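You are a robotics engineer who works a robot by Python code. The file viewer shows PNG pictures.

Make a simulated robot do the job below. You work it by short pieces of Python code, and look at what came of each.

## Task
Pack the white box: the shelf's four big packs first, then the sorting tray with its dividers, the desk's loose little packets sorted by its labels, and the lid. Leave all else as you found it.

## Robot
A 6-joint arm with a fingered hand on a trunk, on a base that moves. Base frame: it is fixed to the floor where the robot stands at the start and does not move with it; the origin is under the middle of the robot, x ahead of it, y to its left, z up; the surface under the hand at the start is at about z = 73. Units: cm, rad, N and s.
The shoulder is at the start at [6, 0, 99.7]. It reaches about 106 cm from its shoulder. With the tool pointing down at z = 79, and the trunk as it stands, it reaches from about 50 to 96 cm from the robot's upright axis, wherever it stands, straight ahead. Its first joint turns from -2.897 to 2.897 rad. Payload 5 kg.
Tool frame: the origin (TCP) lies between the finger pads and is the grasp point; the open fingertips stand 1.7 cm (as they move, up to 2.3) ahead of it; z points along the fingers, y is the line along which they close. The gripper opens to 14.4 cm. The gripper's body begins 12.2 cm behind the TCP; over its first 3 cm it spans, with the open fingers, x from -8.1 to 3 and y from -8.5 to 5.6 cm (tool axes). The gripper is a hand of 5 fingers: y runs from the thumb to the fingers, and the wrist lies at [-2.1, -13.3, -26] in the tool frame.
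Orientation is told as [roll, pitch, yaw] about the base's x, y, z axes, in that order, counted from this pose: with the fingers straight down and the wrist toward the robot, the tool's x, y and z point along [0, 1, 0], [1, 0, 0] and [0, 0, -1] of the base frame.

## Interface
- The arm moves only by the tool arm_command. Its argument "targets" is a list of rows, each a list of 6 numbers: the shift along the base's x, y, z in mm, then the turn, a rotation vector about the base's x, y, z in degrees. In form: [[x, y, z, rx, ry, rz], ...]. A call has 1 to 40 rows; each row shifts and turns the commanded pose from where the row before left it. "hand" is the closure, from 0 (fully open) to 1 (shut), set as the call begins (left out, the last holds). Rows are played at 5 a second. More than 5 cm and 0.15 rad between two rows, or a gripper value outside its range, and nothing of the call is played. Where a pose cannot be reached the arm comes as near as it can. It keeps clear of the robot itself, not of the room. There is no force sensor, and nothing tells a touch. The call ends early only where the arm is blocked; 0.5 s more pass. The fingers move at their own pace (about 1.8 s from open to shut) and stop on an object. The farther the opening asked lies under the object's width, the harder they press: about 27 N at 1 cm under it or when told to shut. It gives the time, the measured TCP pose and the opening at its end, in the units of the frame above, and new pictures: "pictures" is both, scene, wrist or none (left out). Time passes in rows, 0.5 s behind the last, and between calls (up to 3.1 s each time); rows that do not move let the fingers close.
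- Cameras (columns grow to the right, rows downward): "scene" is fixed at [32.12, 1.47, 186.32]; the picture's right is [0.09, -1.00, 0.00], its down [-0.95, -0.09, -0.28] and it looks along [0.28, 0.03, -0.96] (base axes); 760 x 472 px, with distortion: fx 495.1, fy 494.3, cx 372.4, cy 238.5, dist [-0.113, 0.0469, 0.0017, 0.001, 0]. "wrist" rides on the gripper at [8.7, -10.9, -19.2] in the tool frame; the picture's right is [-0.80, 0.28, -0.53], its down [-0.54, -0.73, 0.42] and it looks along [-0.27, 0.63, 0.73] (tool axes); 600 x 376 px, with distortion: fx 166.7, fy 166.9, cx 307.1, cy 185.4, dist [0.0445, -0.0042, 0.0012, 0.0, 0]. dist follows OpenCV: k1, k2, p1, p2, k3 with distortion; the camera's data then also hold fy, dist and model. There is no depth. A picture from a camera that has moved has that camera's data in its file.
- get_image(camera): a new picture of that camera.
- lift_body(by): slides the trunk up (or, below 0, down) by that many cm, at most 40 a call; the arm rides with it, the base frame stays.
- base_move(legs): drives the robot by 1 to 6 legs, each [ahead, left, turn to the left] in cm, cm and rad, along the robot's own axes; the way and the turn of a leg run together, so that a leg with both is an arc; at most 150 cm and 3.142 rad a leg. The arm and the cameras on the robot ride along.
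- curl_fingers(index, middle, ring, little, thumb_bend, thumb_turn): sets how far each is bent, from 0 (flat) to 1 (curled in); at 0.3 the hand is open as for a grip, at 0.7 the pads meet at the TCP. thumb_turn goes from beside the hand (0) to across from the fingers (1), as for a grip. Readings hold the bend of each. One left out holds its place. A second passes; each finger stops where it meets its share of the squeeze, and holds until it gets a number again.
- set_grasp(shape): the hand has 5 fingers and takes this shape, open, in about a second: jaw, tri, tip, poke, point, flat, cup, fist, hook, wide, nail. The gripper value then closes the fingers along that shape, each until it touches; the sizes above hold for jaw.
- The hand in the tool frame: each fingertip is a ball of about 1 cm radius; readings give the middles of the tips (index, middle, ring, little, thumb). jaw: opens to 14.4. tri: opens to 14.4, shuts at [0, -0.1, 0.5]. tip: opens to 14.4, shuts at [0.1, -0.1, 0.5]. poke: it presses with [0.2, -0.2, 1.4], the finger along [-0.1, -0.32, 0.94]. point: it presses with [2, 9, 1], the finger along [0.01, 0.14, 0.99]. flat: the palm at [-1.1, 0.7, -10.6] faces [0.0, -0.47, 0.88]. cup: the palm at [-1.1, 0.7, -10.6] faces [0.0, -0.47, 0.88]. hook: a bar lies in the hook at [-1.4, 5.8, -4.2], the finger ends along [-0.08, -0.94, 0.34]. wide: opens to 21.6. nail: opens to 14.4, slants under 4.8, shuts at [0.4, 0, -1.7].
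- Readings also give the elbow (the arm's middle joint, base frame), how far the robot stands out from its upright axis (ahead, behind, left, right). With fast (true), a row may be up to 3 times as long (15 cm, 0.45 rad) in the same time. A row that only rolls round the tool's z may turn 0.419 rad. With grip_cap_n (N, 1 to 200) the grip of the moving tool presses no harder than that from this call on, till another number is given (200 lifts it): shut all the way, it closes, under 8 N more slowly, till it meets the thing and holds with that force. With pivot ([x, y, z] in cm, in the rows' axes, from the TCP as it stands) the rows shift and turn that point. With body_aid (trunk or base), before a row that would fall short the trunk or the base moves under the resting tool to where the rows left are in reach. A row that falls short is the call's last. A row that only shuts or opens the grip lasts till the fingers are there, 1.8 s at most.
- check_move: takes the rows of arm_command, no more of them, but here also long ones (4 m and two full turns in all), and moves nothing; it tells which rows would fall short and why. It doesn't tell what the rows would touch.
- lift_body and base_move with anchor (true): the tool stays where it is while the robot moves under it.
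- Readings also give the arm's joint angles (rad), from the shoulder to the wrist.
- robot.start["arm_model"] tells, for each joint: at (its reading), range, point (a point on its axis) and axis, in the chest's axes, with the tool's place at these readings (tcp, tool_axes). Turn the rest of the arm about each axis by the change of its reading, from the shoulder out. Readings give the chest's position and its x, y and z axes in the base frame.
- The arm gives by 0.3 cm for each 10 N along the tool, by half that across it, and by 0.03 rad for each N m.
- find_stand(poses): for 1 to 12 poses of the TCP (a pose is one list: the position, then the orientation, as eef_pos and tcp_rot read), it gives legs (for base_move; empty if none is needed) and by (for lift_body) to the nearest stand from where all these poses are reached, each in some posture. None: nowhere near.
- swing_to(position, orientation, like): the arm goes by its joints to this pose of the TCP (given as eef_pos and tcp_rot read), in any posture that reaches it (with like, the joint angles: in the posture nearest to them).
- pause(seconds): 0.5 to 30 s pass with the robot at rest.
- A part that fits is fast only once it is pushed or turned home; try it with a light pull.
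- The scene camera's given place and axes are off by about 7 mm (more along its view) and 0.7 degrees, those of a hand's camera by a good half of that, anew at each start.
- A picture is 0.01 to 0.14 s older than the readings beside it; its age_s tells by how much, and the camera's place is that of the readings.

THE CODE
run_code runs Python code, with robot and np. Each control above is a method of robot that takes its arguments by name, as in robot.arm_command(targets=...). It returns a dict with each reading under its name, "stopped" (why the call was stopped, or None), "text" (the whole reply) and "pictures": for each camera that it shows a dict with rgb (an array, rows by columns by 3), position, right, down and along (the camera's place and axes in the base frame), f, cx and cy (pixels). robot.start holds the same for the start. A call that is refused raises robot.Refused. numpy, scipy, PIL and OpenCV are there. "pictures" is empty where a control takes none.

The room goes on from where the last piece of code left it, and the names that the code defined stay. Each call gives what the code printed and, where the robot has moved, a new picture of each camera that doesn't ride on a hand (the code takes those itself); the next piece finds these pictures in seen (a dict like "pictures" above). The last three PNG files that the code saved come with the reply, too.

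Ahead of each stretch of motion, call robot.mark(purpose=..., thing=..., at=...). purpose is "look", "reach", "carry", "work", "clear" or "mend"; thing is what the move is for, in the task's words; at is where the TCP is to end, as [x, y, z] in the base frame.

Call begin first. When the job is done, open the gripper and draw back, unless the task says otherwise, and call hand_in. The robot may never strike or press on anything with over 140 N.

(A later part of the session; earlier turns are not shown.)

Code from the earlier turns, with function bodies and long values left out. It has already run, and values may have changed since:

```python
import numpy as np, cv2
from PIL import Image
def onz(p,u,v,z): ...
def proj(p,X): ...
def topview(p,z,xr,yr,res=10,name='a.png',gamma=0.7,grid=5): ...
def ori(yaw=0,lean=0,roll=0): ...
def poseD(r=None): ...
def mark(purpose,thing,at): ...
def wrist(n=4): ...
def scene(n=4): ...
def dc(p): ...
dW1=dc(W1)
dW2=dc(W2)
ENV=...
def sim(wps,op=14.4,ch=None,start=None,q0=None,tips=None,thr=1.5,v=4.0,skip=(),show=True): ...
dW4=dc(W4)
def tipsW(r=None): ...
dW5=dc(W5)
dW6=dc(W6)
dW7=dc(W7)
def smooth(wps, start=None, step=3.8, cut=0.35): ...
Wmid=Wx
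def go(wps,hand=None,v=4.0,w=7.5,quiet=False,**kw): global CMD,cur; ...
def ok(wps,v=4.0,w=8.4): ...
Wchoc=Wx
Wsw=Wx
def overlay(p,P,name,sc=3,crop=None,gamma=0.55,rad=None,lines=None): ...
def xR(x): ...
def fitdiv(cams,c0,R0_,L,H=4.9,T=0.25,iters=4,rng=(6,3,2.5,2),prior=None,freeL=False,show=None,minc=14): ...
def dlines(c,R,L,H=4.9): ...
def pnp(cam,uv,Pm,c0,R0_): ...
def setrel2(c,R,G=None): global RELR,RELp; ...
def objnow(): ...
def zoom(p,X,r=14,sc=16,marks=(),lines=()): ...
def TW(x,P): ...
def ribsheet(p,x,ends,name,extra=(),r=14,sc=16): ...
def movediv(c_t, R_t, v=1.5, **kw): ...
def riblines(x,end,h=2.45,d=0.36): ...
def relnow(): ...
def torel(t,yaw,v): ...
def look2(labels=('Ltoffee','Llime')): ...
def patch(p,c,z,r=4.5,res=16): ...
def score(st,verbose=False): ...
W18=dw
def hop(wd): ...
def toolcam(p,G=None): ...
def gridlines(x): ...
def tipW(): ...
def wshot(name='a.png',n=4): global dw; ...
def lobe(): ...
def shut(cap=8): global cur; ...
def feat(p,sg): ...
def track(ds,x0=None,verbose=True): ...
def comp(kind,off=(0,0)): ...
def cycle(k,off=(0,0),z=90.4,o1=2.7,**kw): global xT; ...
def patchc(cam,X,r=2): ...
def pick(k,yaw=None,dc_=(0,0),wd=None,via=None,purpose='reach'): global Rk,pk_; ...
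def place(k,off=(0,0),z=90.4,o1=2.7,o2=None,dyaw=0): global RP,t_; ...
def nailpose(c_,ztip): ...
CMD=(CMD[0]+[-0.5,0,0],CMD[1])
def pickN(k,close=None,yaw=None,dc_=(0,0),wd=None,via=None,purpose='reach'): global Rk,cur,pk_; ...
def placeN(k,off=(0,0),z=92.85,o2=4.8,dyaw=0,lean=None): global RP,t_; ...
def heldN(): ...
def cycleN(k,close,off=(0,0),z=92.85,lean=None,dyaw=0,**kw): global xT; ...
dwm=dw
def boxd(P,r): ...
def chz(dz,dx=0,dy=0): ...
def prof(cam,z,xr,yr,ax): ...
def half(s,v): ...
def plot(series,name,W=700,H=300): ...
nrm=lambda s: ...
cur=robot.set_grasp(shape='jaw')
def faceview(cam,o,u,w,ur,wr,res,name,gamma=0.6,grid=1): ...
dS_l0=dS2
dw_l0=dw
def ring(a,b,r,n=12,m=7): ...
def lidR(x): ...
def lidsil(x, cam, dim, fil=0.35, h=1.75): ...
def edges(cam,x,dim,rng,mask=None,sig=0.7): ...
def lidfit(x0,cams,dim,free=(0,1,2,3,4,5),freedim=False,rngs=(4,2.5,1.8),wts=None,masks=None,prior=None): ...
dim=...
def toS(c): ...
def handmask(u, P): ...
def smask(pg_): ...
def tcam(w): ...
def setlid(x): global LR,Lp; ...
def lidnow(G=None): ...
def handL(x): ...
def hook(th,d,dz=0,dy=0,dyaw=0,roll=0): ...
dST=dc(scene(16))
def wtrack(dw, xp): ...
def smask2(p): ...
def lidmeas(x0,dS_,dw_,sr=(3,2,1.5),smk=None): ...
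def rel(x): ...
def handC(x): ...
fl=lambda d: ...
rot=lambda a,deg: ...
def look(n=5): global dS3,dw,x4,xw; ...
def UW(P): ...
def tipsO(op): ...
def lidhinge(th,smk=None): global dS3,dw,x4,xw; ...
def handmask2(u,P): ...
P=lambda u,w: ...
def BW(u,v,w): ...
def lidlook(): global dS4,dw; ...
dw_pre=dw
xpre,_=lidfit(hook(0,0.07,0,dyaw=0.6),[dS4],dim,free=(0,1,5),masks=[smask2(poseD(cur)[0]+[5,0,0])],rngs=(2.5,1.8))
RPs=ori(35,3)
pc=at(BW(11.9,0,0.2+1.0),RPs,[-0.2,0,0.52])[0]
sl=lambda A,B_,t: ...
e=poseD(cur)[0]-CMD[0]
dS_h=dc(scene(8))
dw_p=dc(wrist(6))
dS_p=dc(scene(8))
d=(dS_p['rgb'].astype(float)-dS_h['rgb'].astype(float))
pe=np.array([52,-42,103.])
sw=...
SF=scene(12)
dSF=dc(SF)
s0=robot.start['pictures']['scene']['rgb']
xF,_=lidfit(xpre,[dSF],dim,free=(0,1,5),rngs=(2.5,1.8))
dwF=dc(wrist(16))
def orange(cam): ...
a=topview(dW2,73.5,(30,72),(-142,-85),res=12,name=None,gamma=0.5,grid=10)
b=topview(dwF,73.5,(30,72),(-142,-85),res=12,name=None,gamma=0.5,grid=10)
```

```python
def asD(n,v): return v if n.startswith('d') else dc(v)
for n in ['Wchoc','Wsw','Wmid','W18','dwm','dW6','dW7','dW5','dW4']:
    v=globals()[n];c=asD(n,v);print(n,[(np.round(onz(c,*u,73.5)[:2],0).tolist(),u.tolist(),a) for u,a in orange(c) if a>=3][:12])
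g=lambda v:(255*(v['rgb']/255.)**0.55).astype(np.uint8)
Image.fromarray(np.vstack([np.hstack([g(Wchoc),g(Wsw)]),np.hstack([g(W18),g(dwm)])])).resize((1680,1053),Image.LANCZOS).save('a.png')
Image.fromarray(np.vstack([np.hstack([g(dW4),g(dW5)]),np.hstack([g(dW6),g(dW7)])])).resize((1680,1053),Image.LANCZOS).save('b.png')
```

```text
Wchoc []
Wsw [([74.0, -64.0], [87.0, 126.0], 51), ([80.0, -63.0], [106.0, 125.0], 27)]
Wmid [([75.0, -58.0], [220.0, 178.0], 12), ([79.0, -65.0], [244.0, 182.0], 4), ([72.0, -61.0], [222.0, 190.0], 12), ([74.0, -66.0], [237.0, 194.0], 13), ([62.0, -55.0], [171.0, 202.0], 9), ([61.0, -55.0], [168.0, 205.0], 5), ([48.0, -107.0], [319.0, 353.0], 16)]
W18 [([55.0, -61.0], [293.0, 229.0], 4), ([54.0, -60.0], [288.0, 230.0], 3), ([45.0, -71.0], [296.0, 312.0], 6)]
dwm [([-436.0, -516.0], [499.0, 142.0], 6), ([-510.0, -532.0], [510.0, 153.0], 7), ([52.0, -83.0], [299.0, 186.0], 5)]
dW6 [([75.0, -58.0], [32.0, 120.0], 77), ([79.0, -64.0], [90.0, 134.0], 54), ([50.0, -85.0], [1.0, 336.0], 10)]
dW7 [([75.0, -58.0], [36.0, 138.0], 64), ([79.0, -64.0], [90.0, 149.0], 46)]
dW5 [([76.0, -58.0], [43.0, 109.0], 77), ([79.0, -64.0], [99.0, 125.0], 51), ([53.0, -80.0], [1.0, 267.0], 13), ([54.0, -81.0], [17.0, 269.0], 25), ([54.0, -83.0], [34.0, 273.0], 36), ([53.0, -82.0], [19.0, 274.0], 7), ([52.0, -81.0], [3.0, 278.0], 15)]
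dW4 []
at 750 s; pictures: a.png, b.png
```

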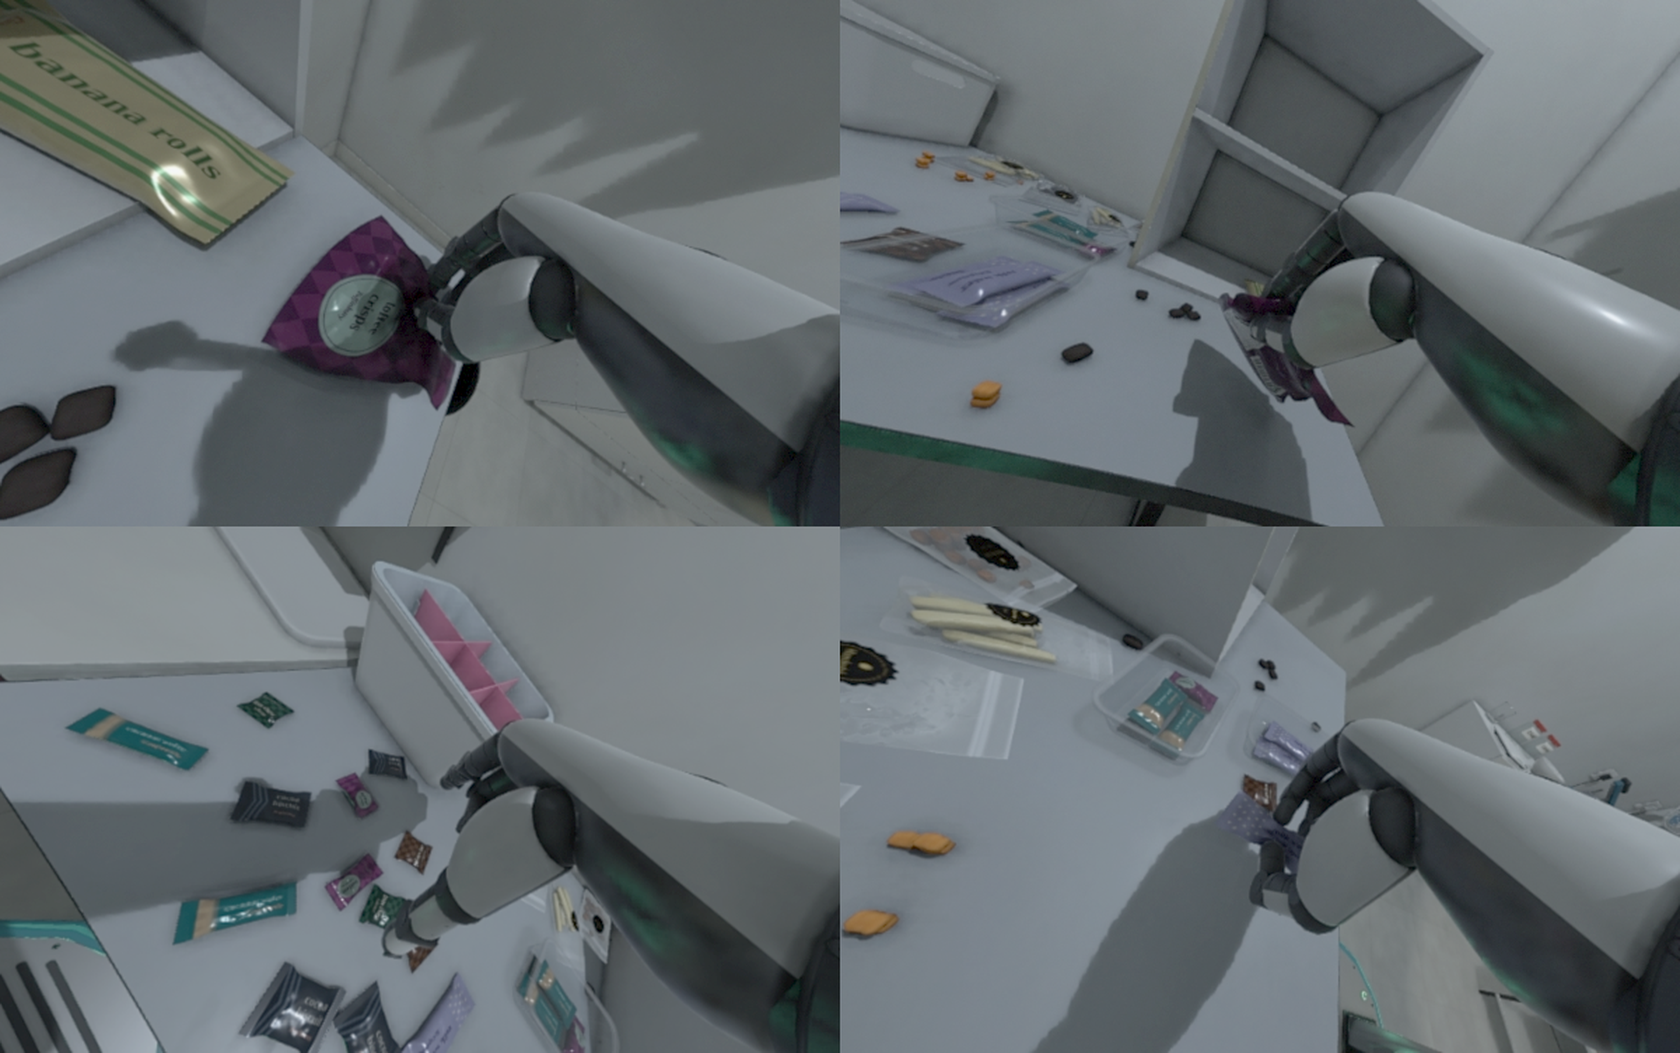

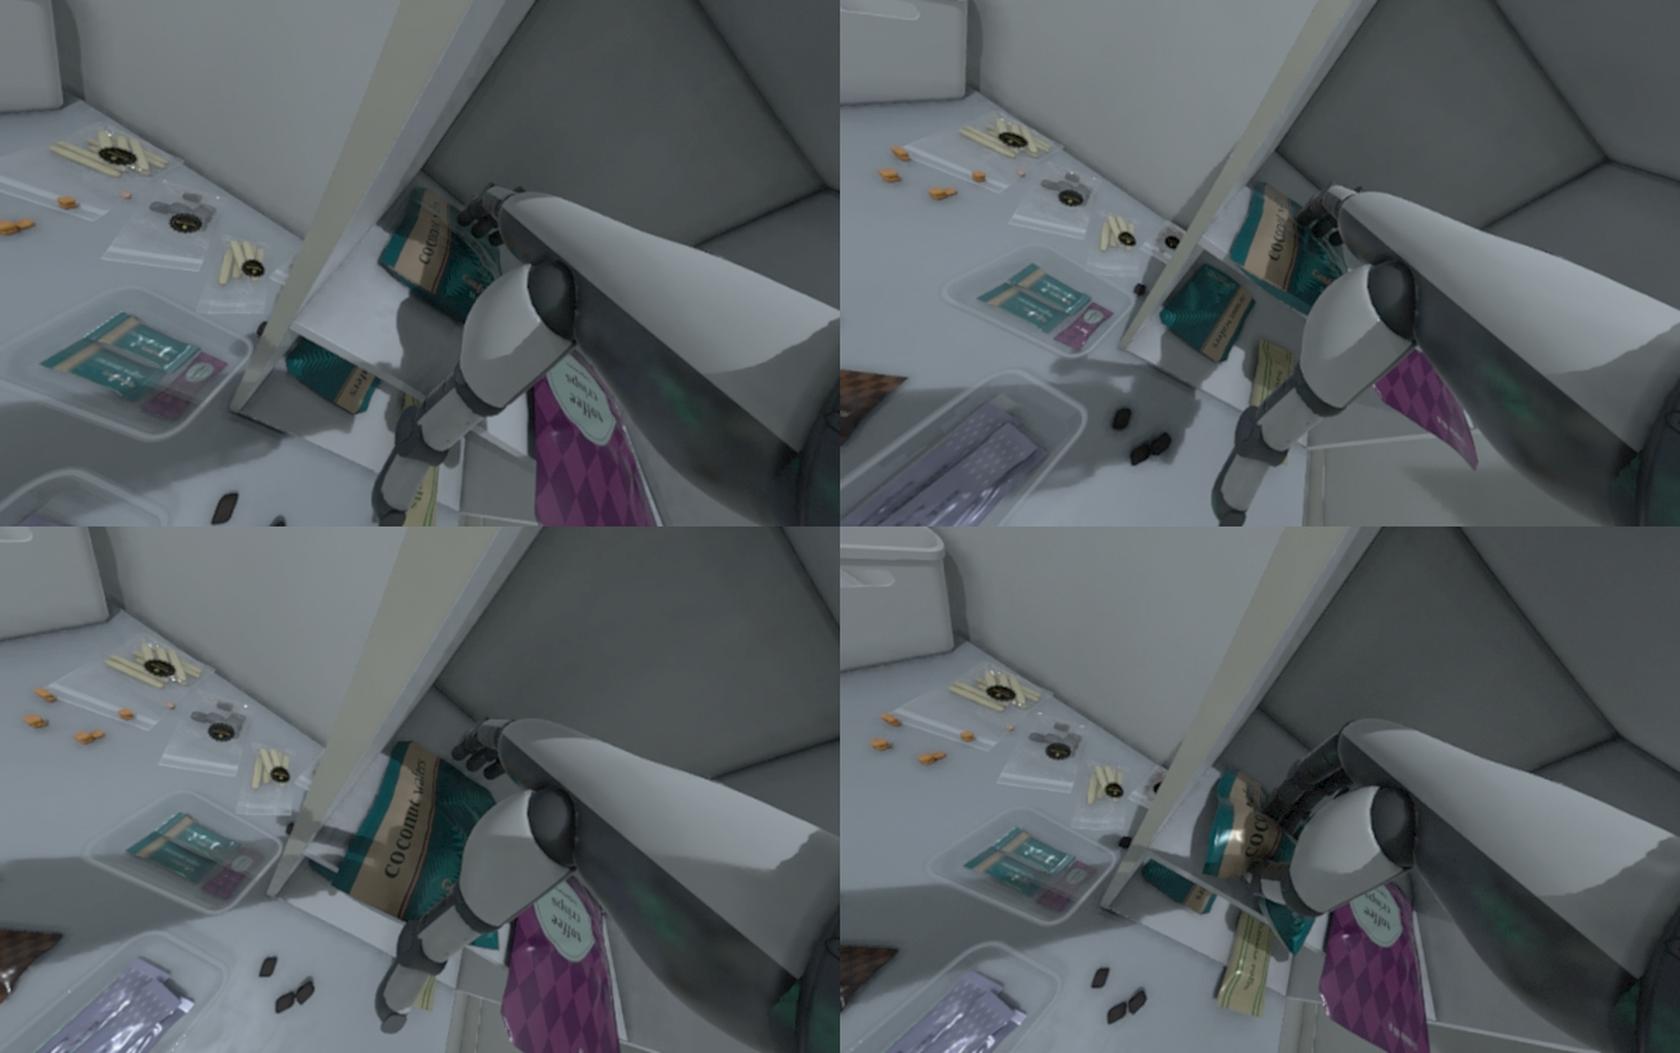

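```python
V=[('W2 before',dW2),('Wmid before',dc(Wmid)),('W1 before',dW1),('Wsw after',dc(Wsw)),('Wchoc after',dc(Wchoc)),('W7 before',dW7)]
ims=[]
for n,c in V:
    a=topview(c,73.6,(33,66),(-122,-95),res=17,name=None,gamma=0.5,grid=5);cv2.putText(a,n,(150,40),0,0.7,(255,0,0),2);ims.append(a)
Image.fromarray(np.vstack([np.hstack(ims[:3]),np.hstack(ims[3:])])).save('a.png')
def chroma(c):
    im=cv2.GaussianBlur(c['rgb'].astype(np.float32),(0,0),0.8);ch=(im[...,0]-im[...,2])/(im.sum(2)/3+10);return ch-cv2.medianBlur(ch,5)*0-cv2.GaussianBlur(ch,(0,0),6)
Image.fromarray(np.vstack([np.clip(128+600*chroma(c)[330:,:],0,255).astype(np.uint8) for c in (dS_l0,dSF,dST)])).resize((1520,852),Image.LANCZOS).save('b.png')
```

```text
at 750 s; pictures: a.png, b.png
```

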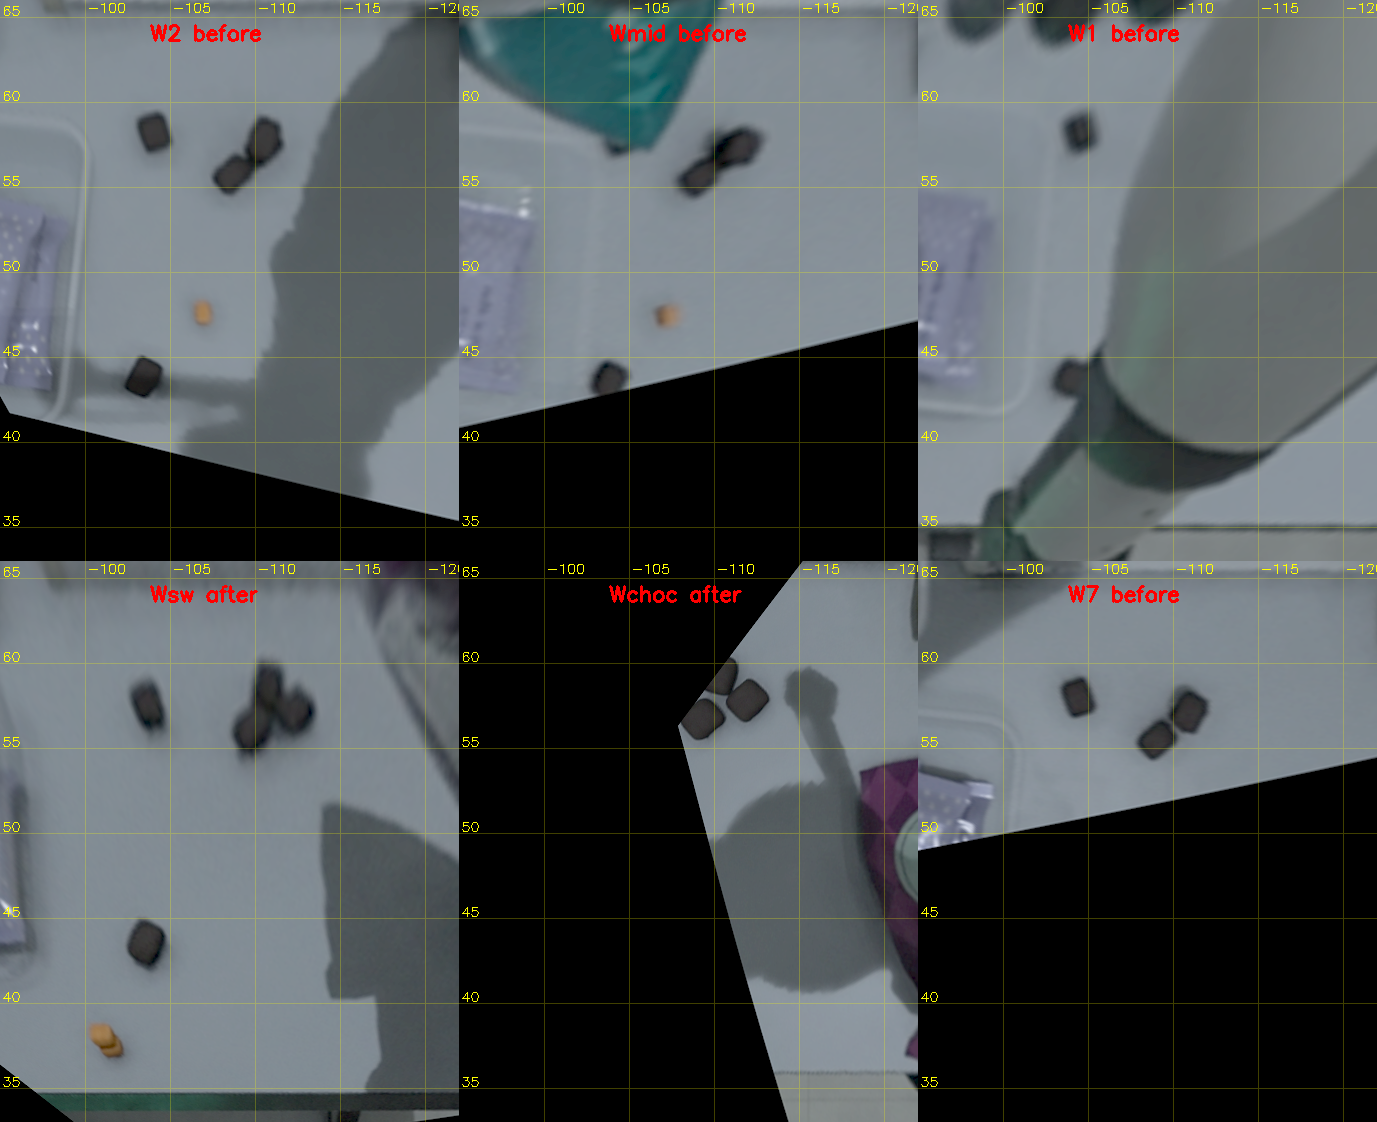

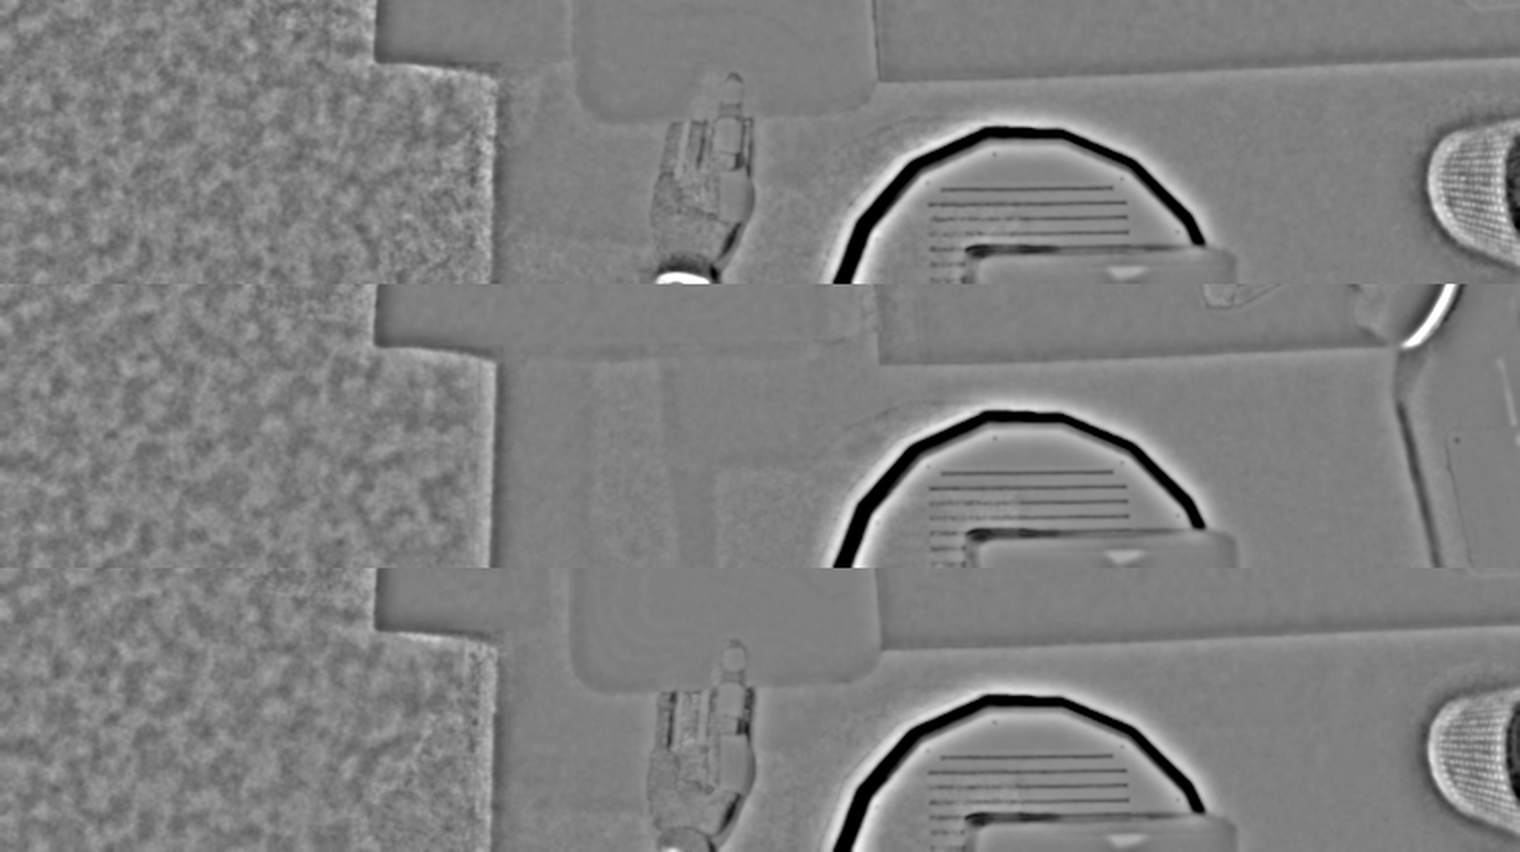

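```python
Rl=ori(-75,0);pl=np.array([42,-112,97.])
w_=[(np.array([50,-75,101.]),ori(-30,2)),(pl,Rl)]
sim(w_,thr=4);sw=smooth(w_,None,4.0);assert ok(sw)
mark('mend','orange sweet that went missing',pl)
go(sw,w=8.4)
dwA=dc(wrist(16));overlay(dwA,[],'a.png',2.6,None,gamma=0.55)
Image.fromarray(np.clip(128+700*chroma(dwA),0,255).astype(np.uint8)).resize((1560,978),Image.LANCZOS).save('b.png')
topview(dwA,73.6,(30,98),(-142,-85),res=14,name='c.png',gamma=0.5,grid=10);
```

```text
0 [ 50. -75. 101.] err 0.0 dq 0.08 min|q6| 0.99 [ 0.57 -0.14  0.    1.76 -0.2   0.99 -0.37] {}
1 [  42. -112.   97.] err 0.0 dq 0.14 min|q6| 0.98 [ 0.98  0.53  0.    1.01 -0.53  1.17  0.04] {}
t 756.8 tcp [  41.98 -111.98   96.67] err [-0.02  0.02 -0.33] rot err [ 0.27 -0.11  0.09] open 13.39 q [0.983, 0.515, 0.0, 1.023, -0.524, 1.161, 0.038] trunk [-29.9, 29.1]
at 757 s; pictures: scene, a.png, b.png, c.png
```

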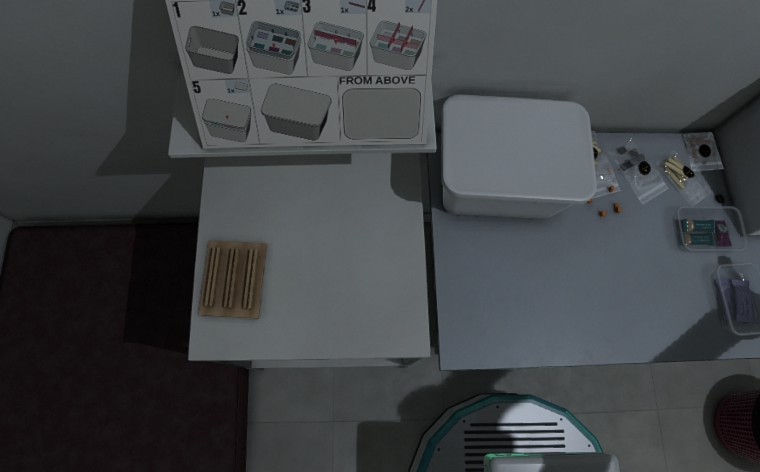

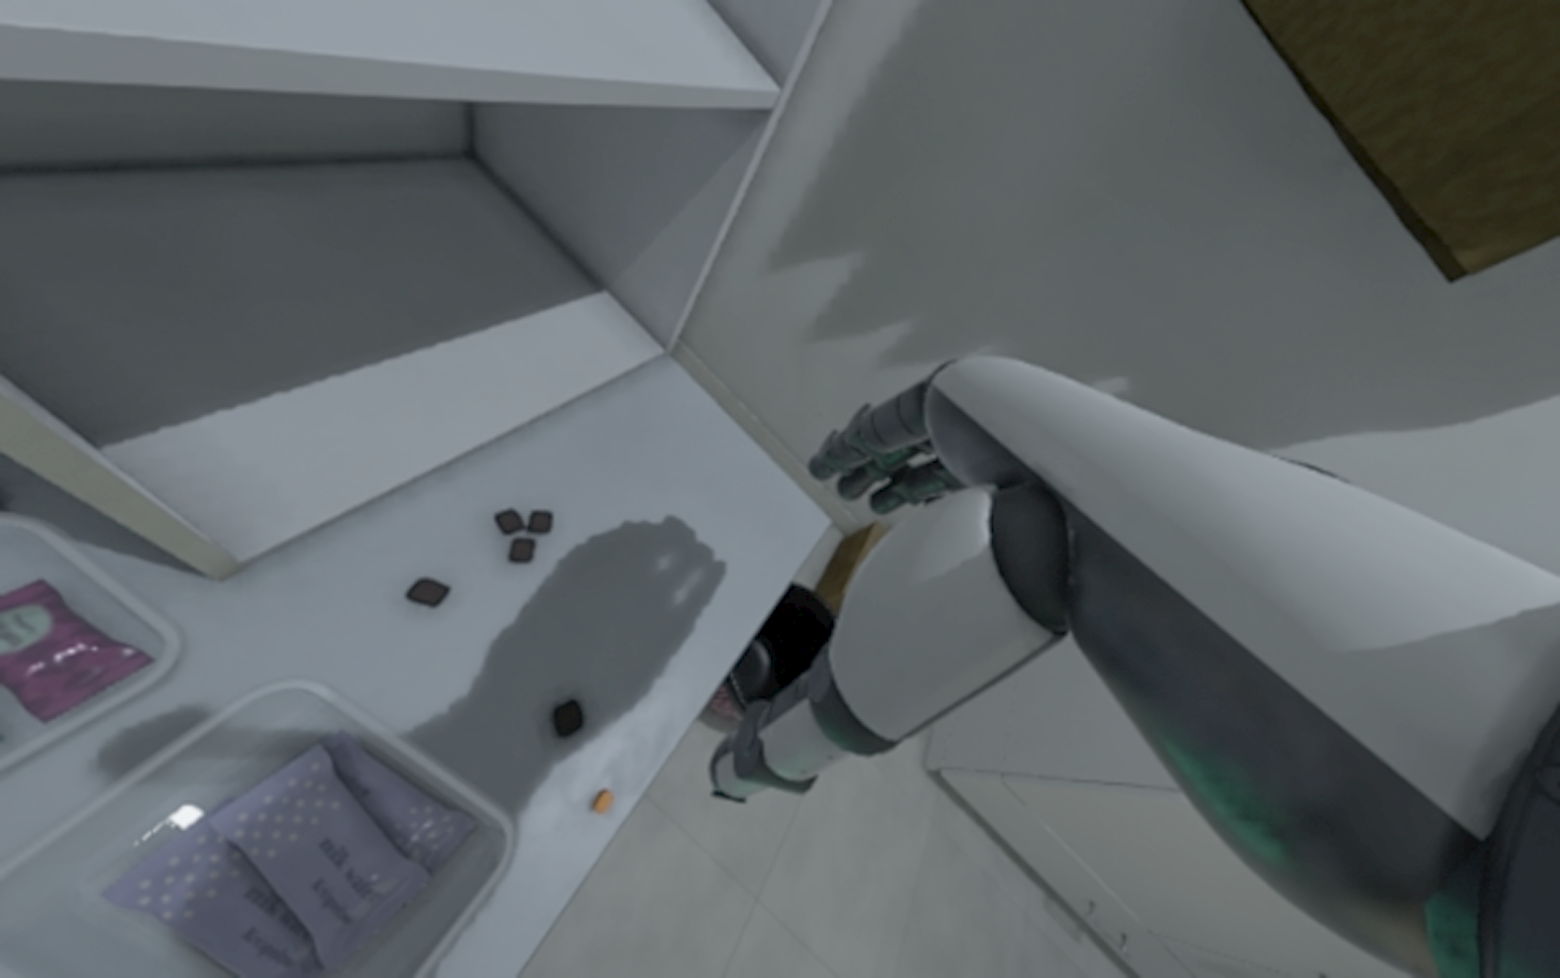

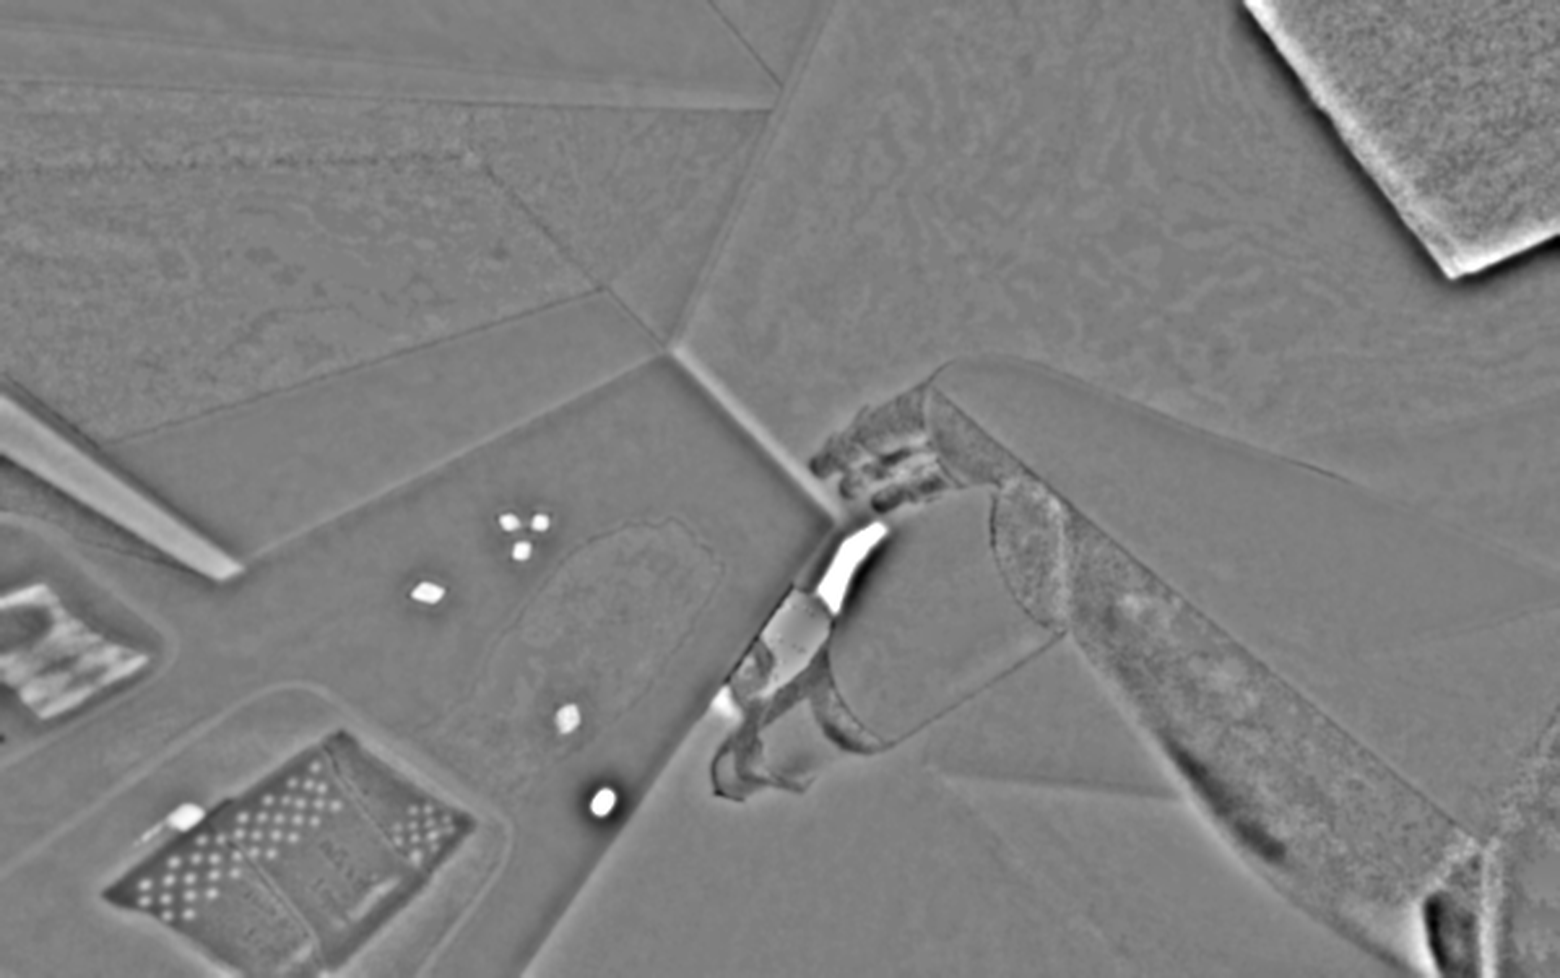

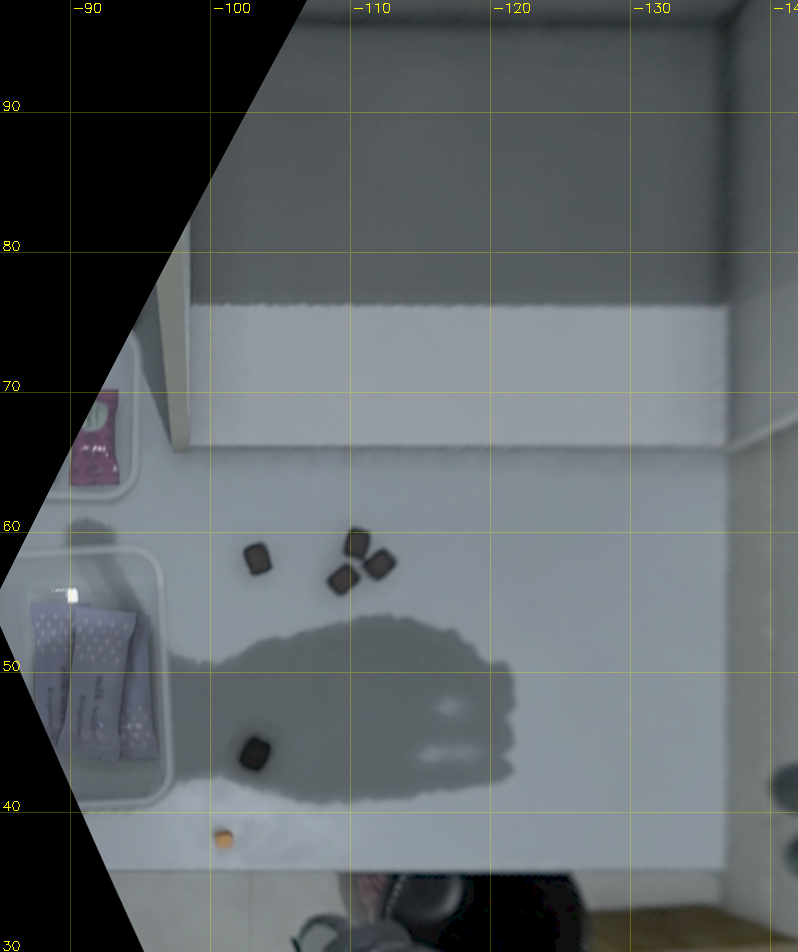

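```python
allp={}
for k,v in list(globals().items()):
    if isinstance(v,dict) and 'rgb' in v and 'position' in v and v['rgb'].shape[1]==600 and k not in('tc','v','c','cam','w_'):
        allp[k]=v if (k.startswith('d') or k in('w0',)) else (dc(v) if not k.startswith('c') else None)
allp['start']=dc(robot.start['pictures']['wrist']) if 'wrist' in robot.start['pictures'] else None
ims=[]
for k,c in allp.items():
    if c is None: continue
    X=np.array([38,-101.2,73.8]);u=proj(c,X);dpt=(X-c['position'])@np.array(c['along'])
    if dpt>5 and 0<u[0]<600 and 0<u[1]<376:
        a=topview(c,73.6,(32,54),(-114,-92),res=12,name=None,gamma=0.5,grid=5);cv2.putText(a,k,(60,40),0,0.7,(255,0,0),2);ims.append(a);print(k,u.round())
while len(ims)%6: ims.append(ims[0]*0)
Image.fromarray(np.vstack([np.hstack(ims[i:i+6]) for i in range(0,len(ims),6)])).save('a.png')
z=[]
for c,X in ((dW2,[47.6,-107,73.7]),(dc(Wmid),[47.6,-107.2,73.7]),(dc(Wsw),[37.7,-101.3,73.7]),(dwA,[38,-101,73.7])):
    u=proj(c,X).round().astype(int);r=int(round(167*2.2/np.linalg.norm(np.array(X)-c['position'])*1.3))+2
    z.append(cv2.resize((255*(c['rgb'][max(0,u[1]-r):u[1]+r,u[0]-r:u[0]+r]/255.)**0.5).astype(np.uint8),(360,360),interpolation=cv2.INTER_CUBIC))
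Image.fromarray(np.hstack(z)).save('b.png')
```

```text
W0 [436. 319.]
W1 [298. 265.]
Wp [298. 265.]
dW1 [298. 265.]
dW0 [436. 319.]
Wsw [106. 278.]
dwm [355. 160.]
dw_b [409. 317.]
dwA [233. 307.]
start [436. 319.]
at 757 s; pictures: a.png, b.png
```

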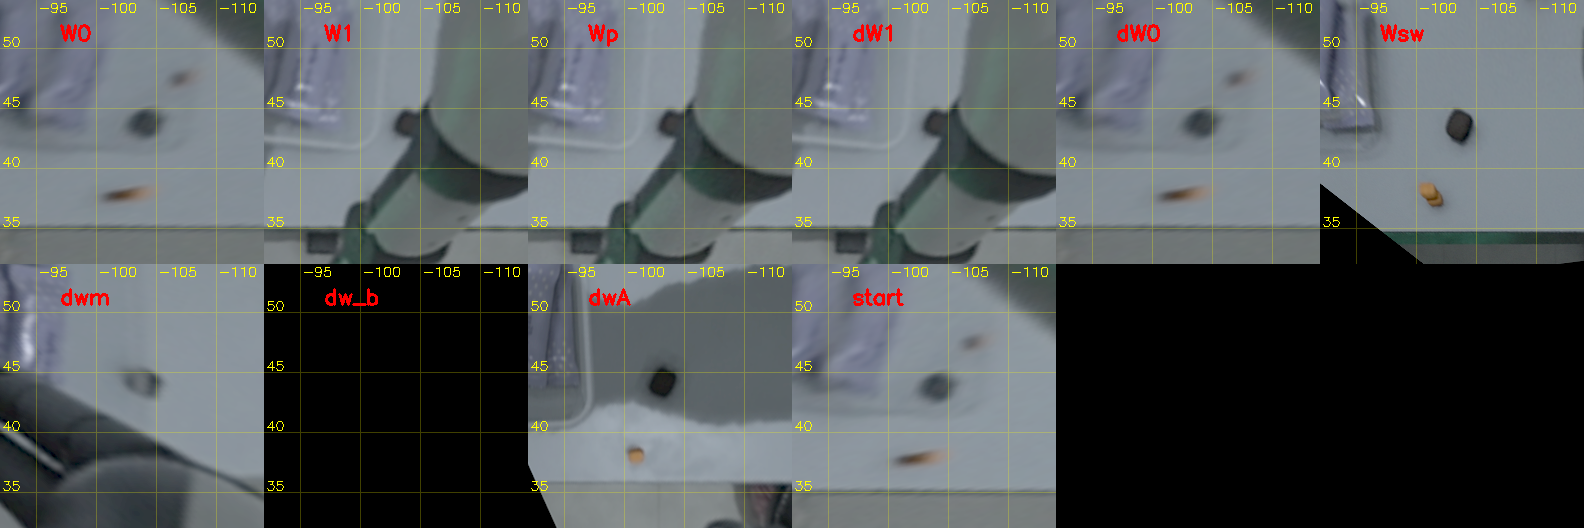

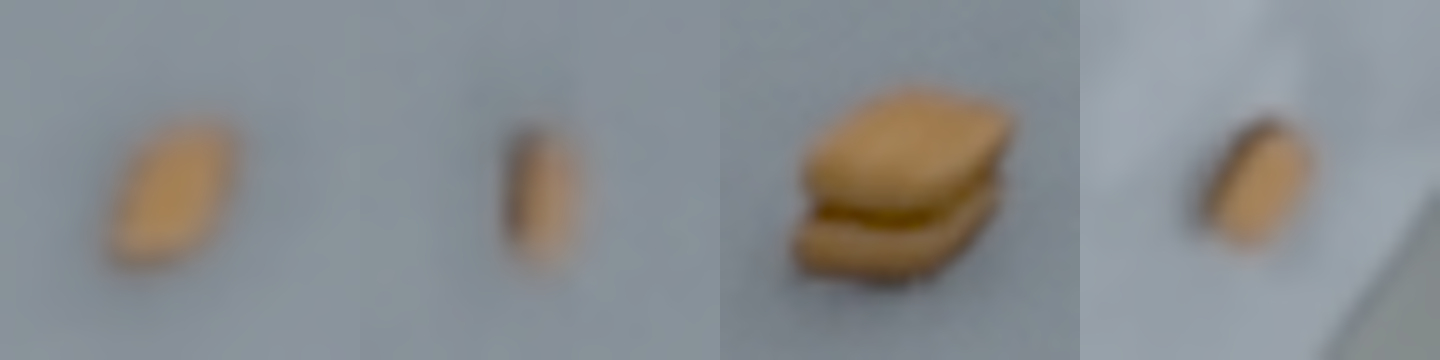

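```python
print('basket',onz(dSF,740,425,30),onz(dS_l0,716,425,30),onz(dS_l0,740,390,0))
ENV['basket']=(0,36,-150,-118,0,36)
pl2=np.array([17,-104,50.]);Rl2=ori(-80,0)
w_=[(np.array([17,-108,92.]),Rl),(pl2,Rl2)]
sim(w_,thr=8);sw=smooth(w_,None,4.0);print(ok(sw))
topview(dwA,0,(-70,110),(-260,-70),res=5,name='a.png',gamma=0.5,grid=20);topview(dS_l0,30,(-10,60),(-150,-70),res=10,name='b.png',gamma=0.5,grid=10);
```

```text
basket [  15.87 -119.48   30.  ] [  16.23 -111.5    30.  ] [  25.34 -144.68    0.  ]
0 [  17. -108.   92.] err 0.0 dq 0.14 min|q6| 0.82 [ 1.38  0.12  0.    1.68 -0.12  0.82 -0.37] {}
1 [  17. -104.   50.] err 0.0 dq 0.47 min|q6| 0.04 [ 1.34  0.72  0.    2.05  0.13 -0.32  0.05] {}
would fall short: row 14, 15, 16, 17 (row 14: the arm can't take that pose from this posture; short by 0.9 cm and 0.0 rad; another posture of the arm reaches the last pose; with body_aid the robot looks for a place from which the rows are in reach)
fingertips at the last pose, as now bent (base frame): [[31.9, -109.0, 49.5], [29.5, -109.8, 49.4], [27.4, -110.5, 49.8], [25.2, -110.9, 52.6], [26.4, -93.6, 49.7]]
False
at 760 s; pictures: scene, a.png, b.png
```

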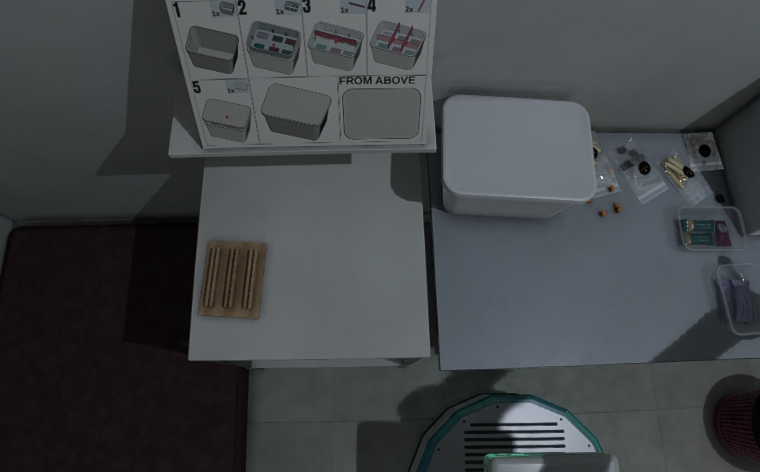

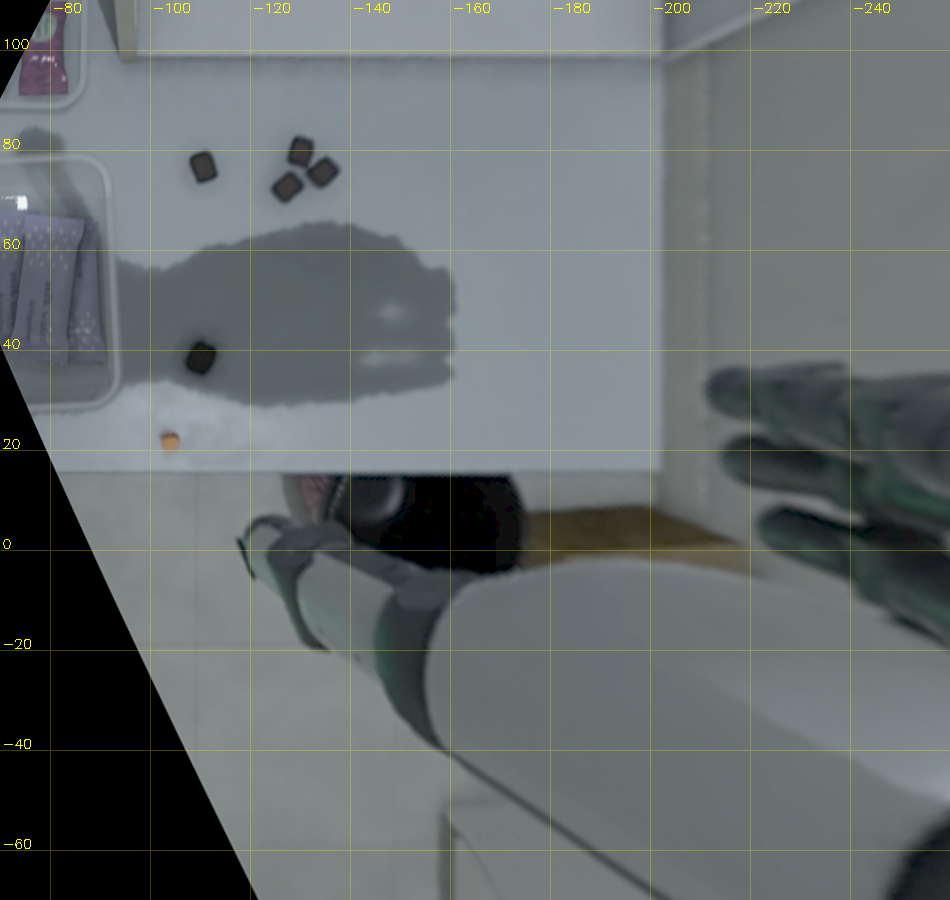

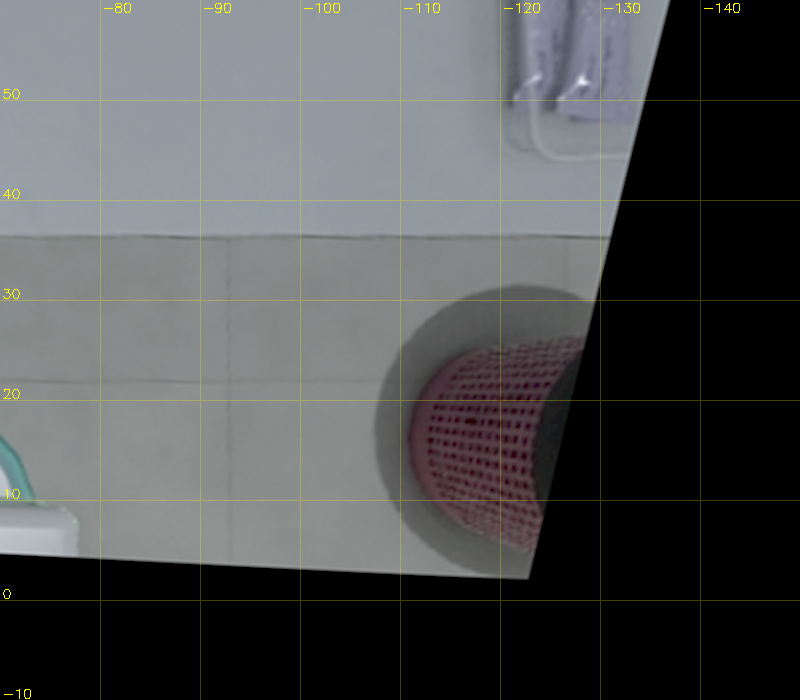

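```python
pl2=np.array([15,-101,52.]);Rl2=ori(-78,-22)
w_=[(np.array([17,-106,90.]),ori(-77,-8)),(pl2,Rl2)]
sim(w_,thr=10);sw=smooth(w_,None,4.0);assert ok(sw)
mark('mend','orange sweet that went missing',pl2)
go(sw,w=8.4)
dwB=dc(wrist(24));overlay(dwB,[],'a.png',2.6,None,gamma=0.55)
Image.fromarray(np.clip(128+1200*chroma(dwB),0,255).astype(np.uint8)).resize((1560,978),Image.LANCZOS).save('b.png')
topview(dwB,0,(-40,100),(-215,-30),res=7,name='c.png',gamma=0.5,grid=20);print(dwB['position'])
```

```text
0 [  17. -106.   90.] err 0.0 dq 0.12 min|q6| 0.98 [ 1.36  0.17  0.    1.63 -0.23  0.98 -0.32] {}
1 [  15. -101.   52.] err 0.0 dq 0.08 min|q6| 0.38 [ 1.38  0.72  0.    1.83 -0.06  0.38 -0.17] {}
t 767.0 tcp [  15.11 -101.16   51.83] err [ 0.11 -0.16 -0.17] rot err [ 0.48 -0.06  0.22] open 13.39 q [1.374, 0.717, 0.0, 1.827, -0.059, 0.394, -0.18] trunk [-29.9, 29.1]  
[ 23.05 -96.35  73.75]
at 767 s; pictures: scene, a.png, b.png, c.png
```

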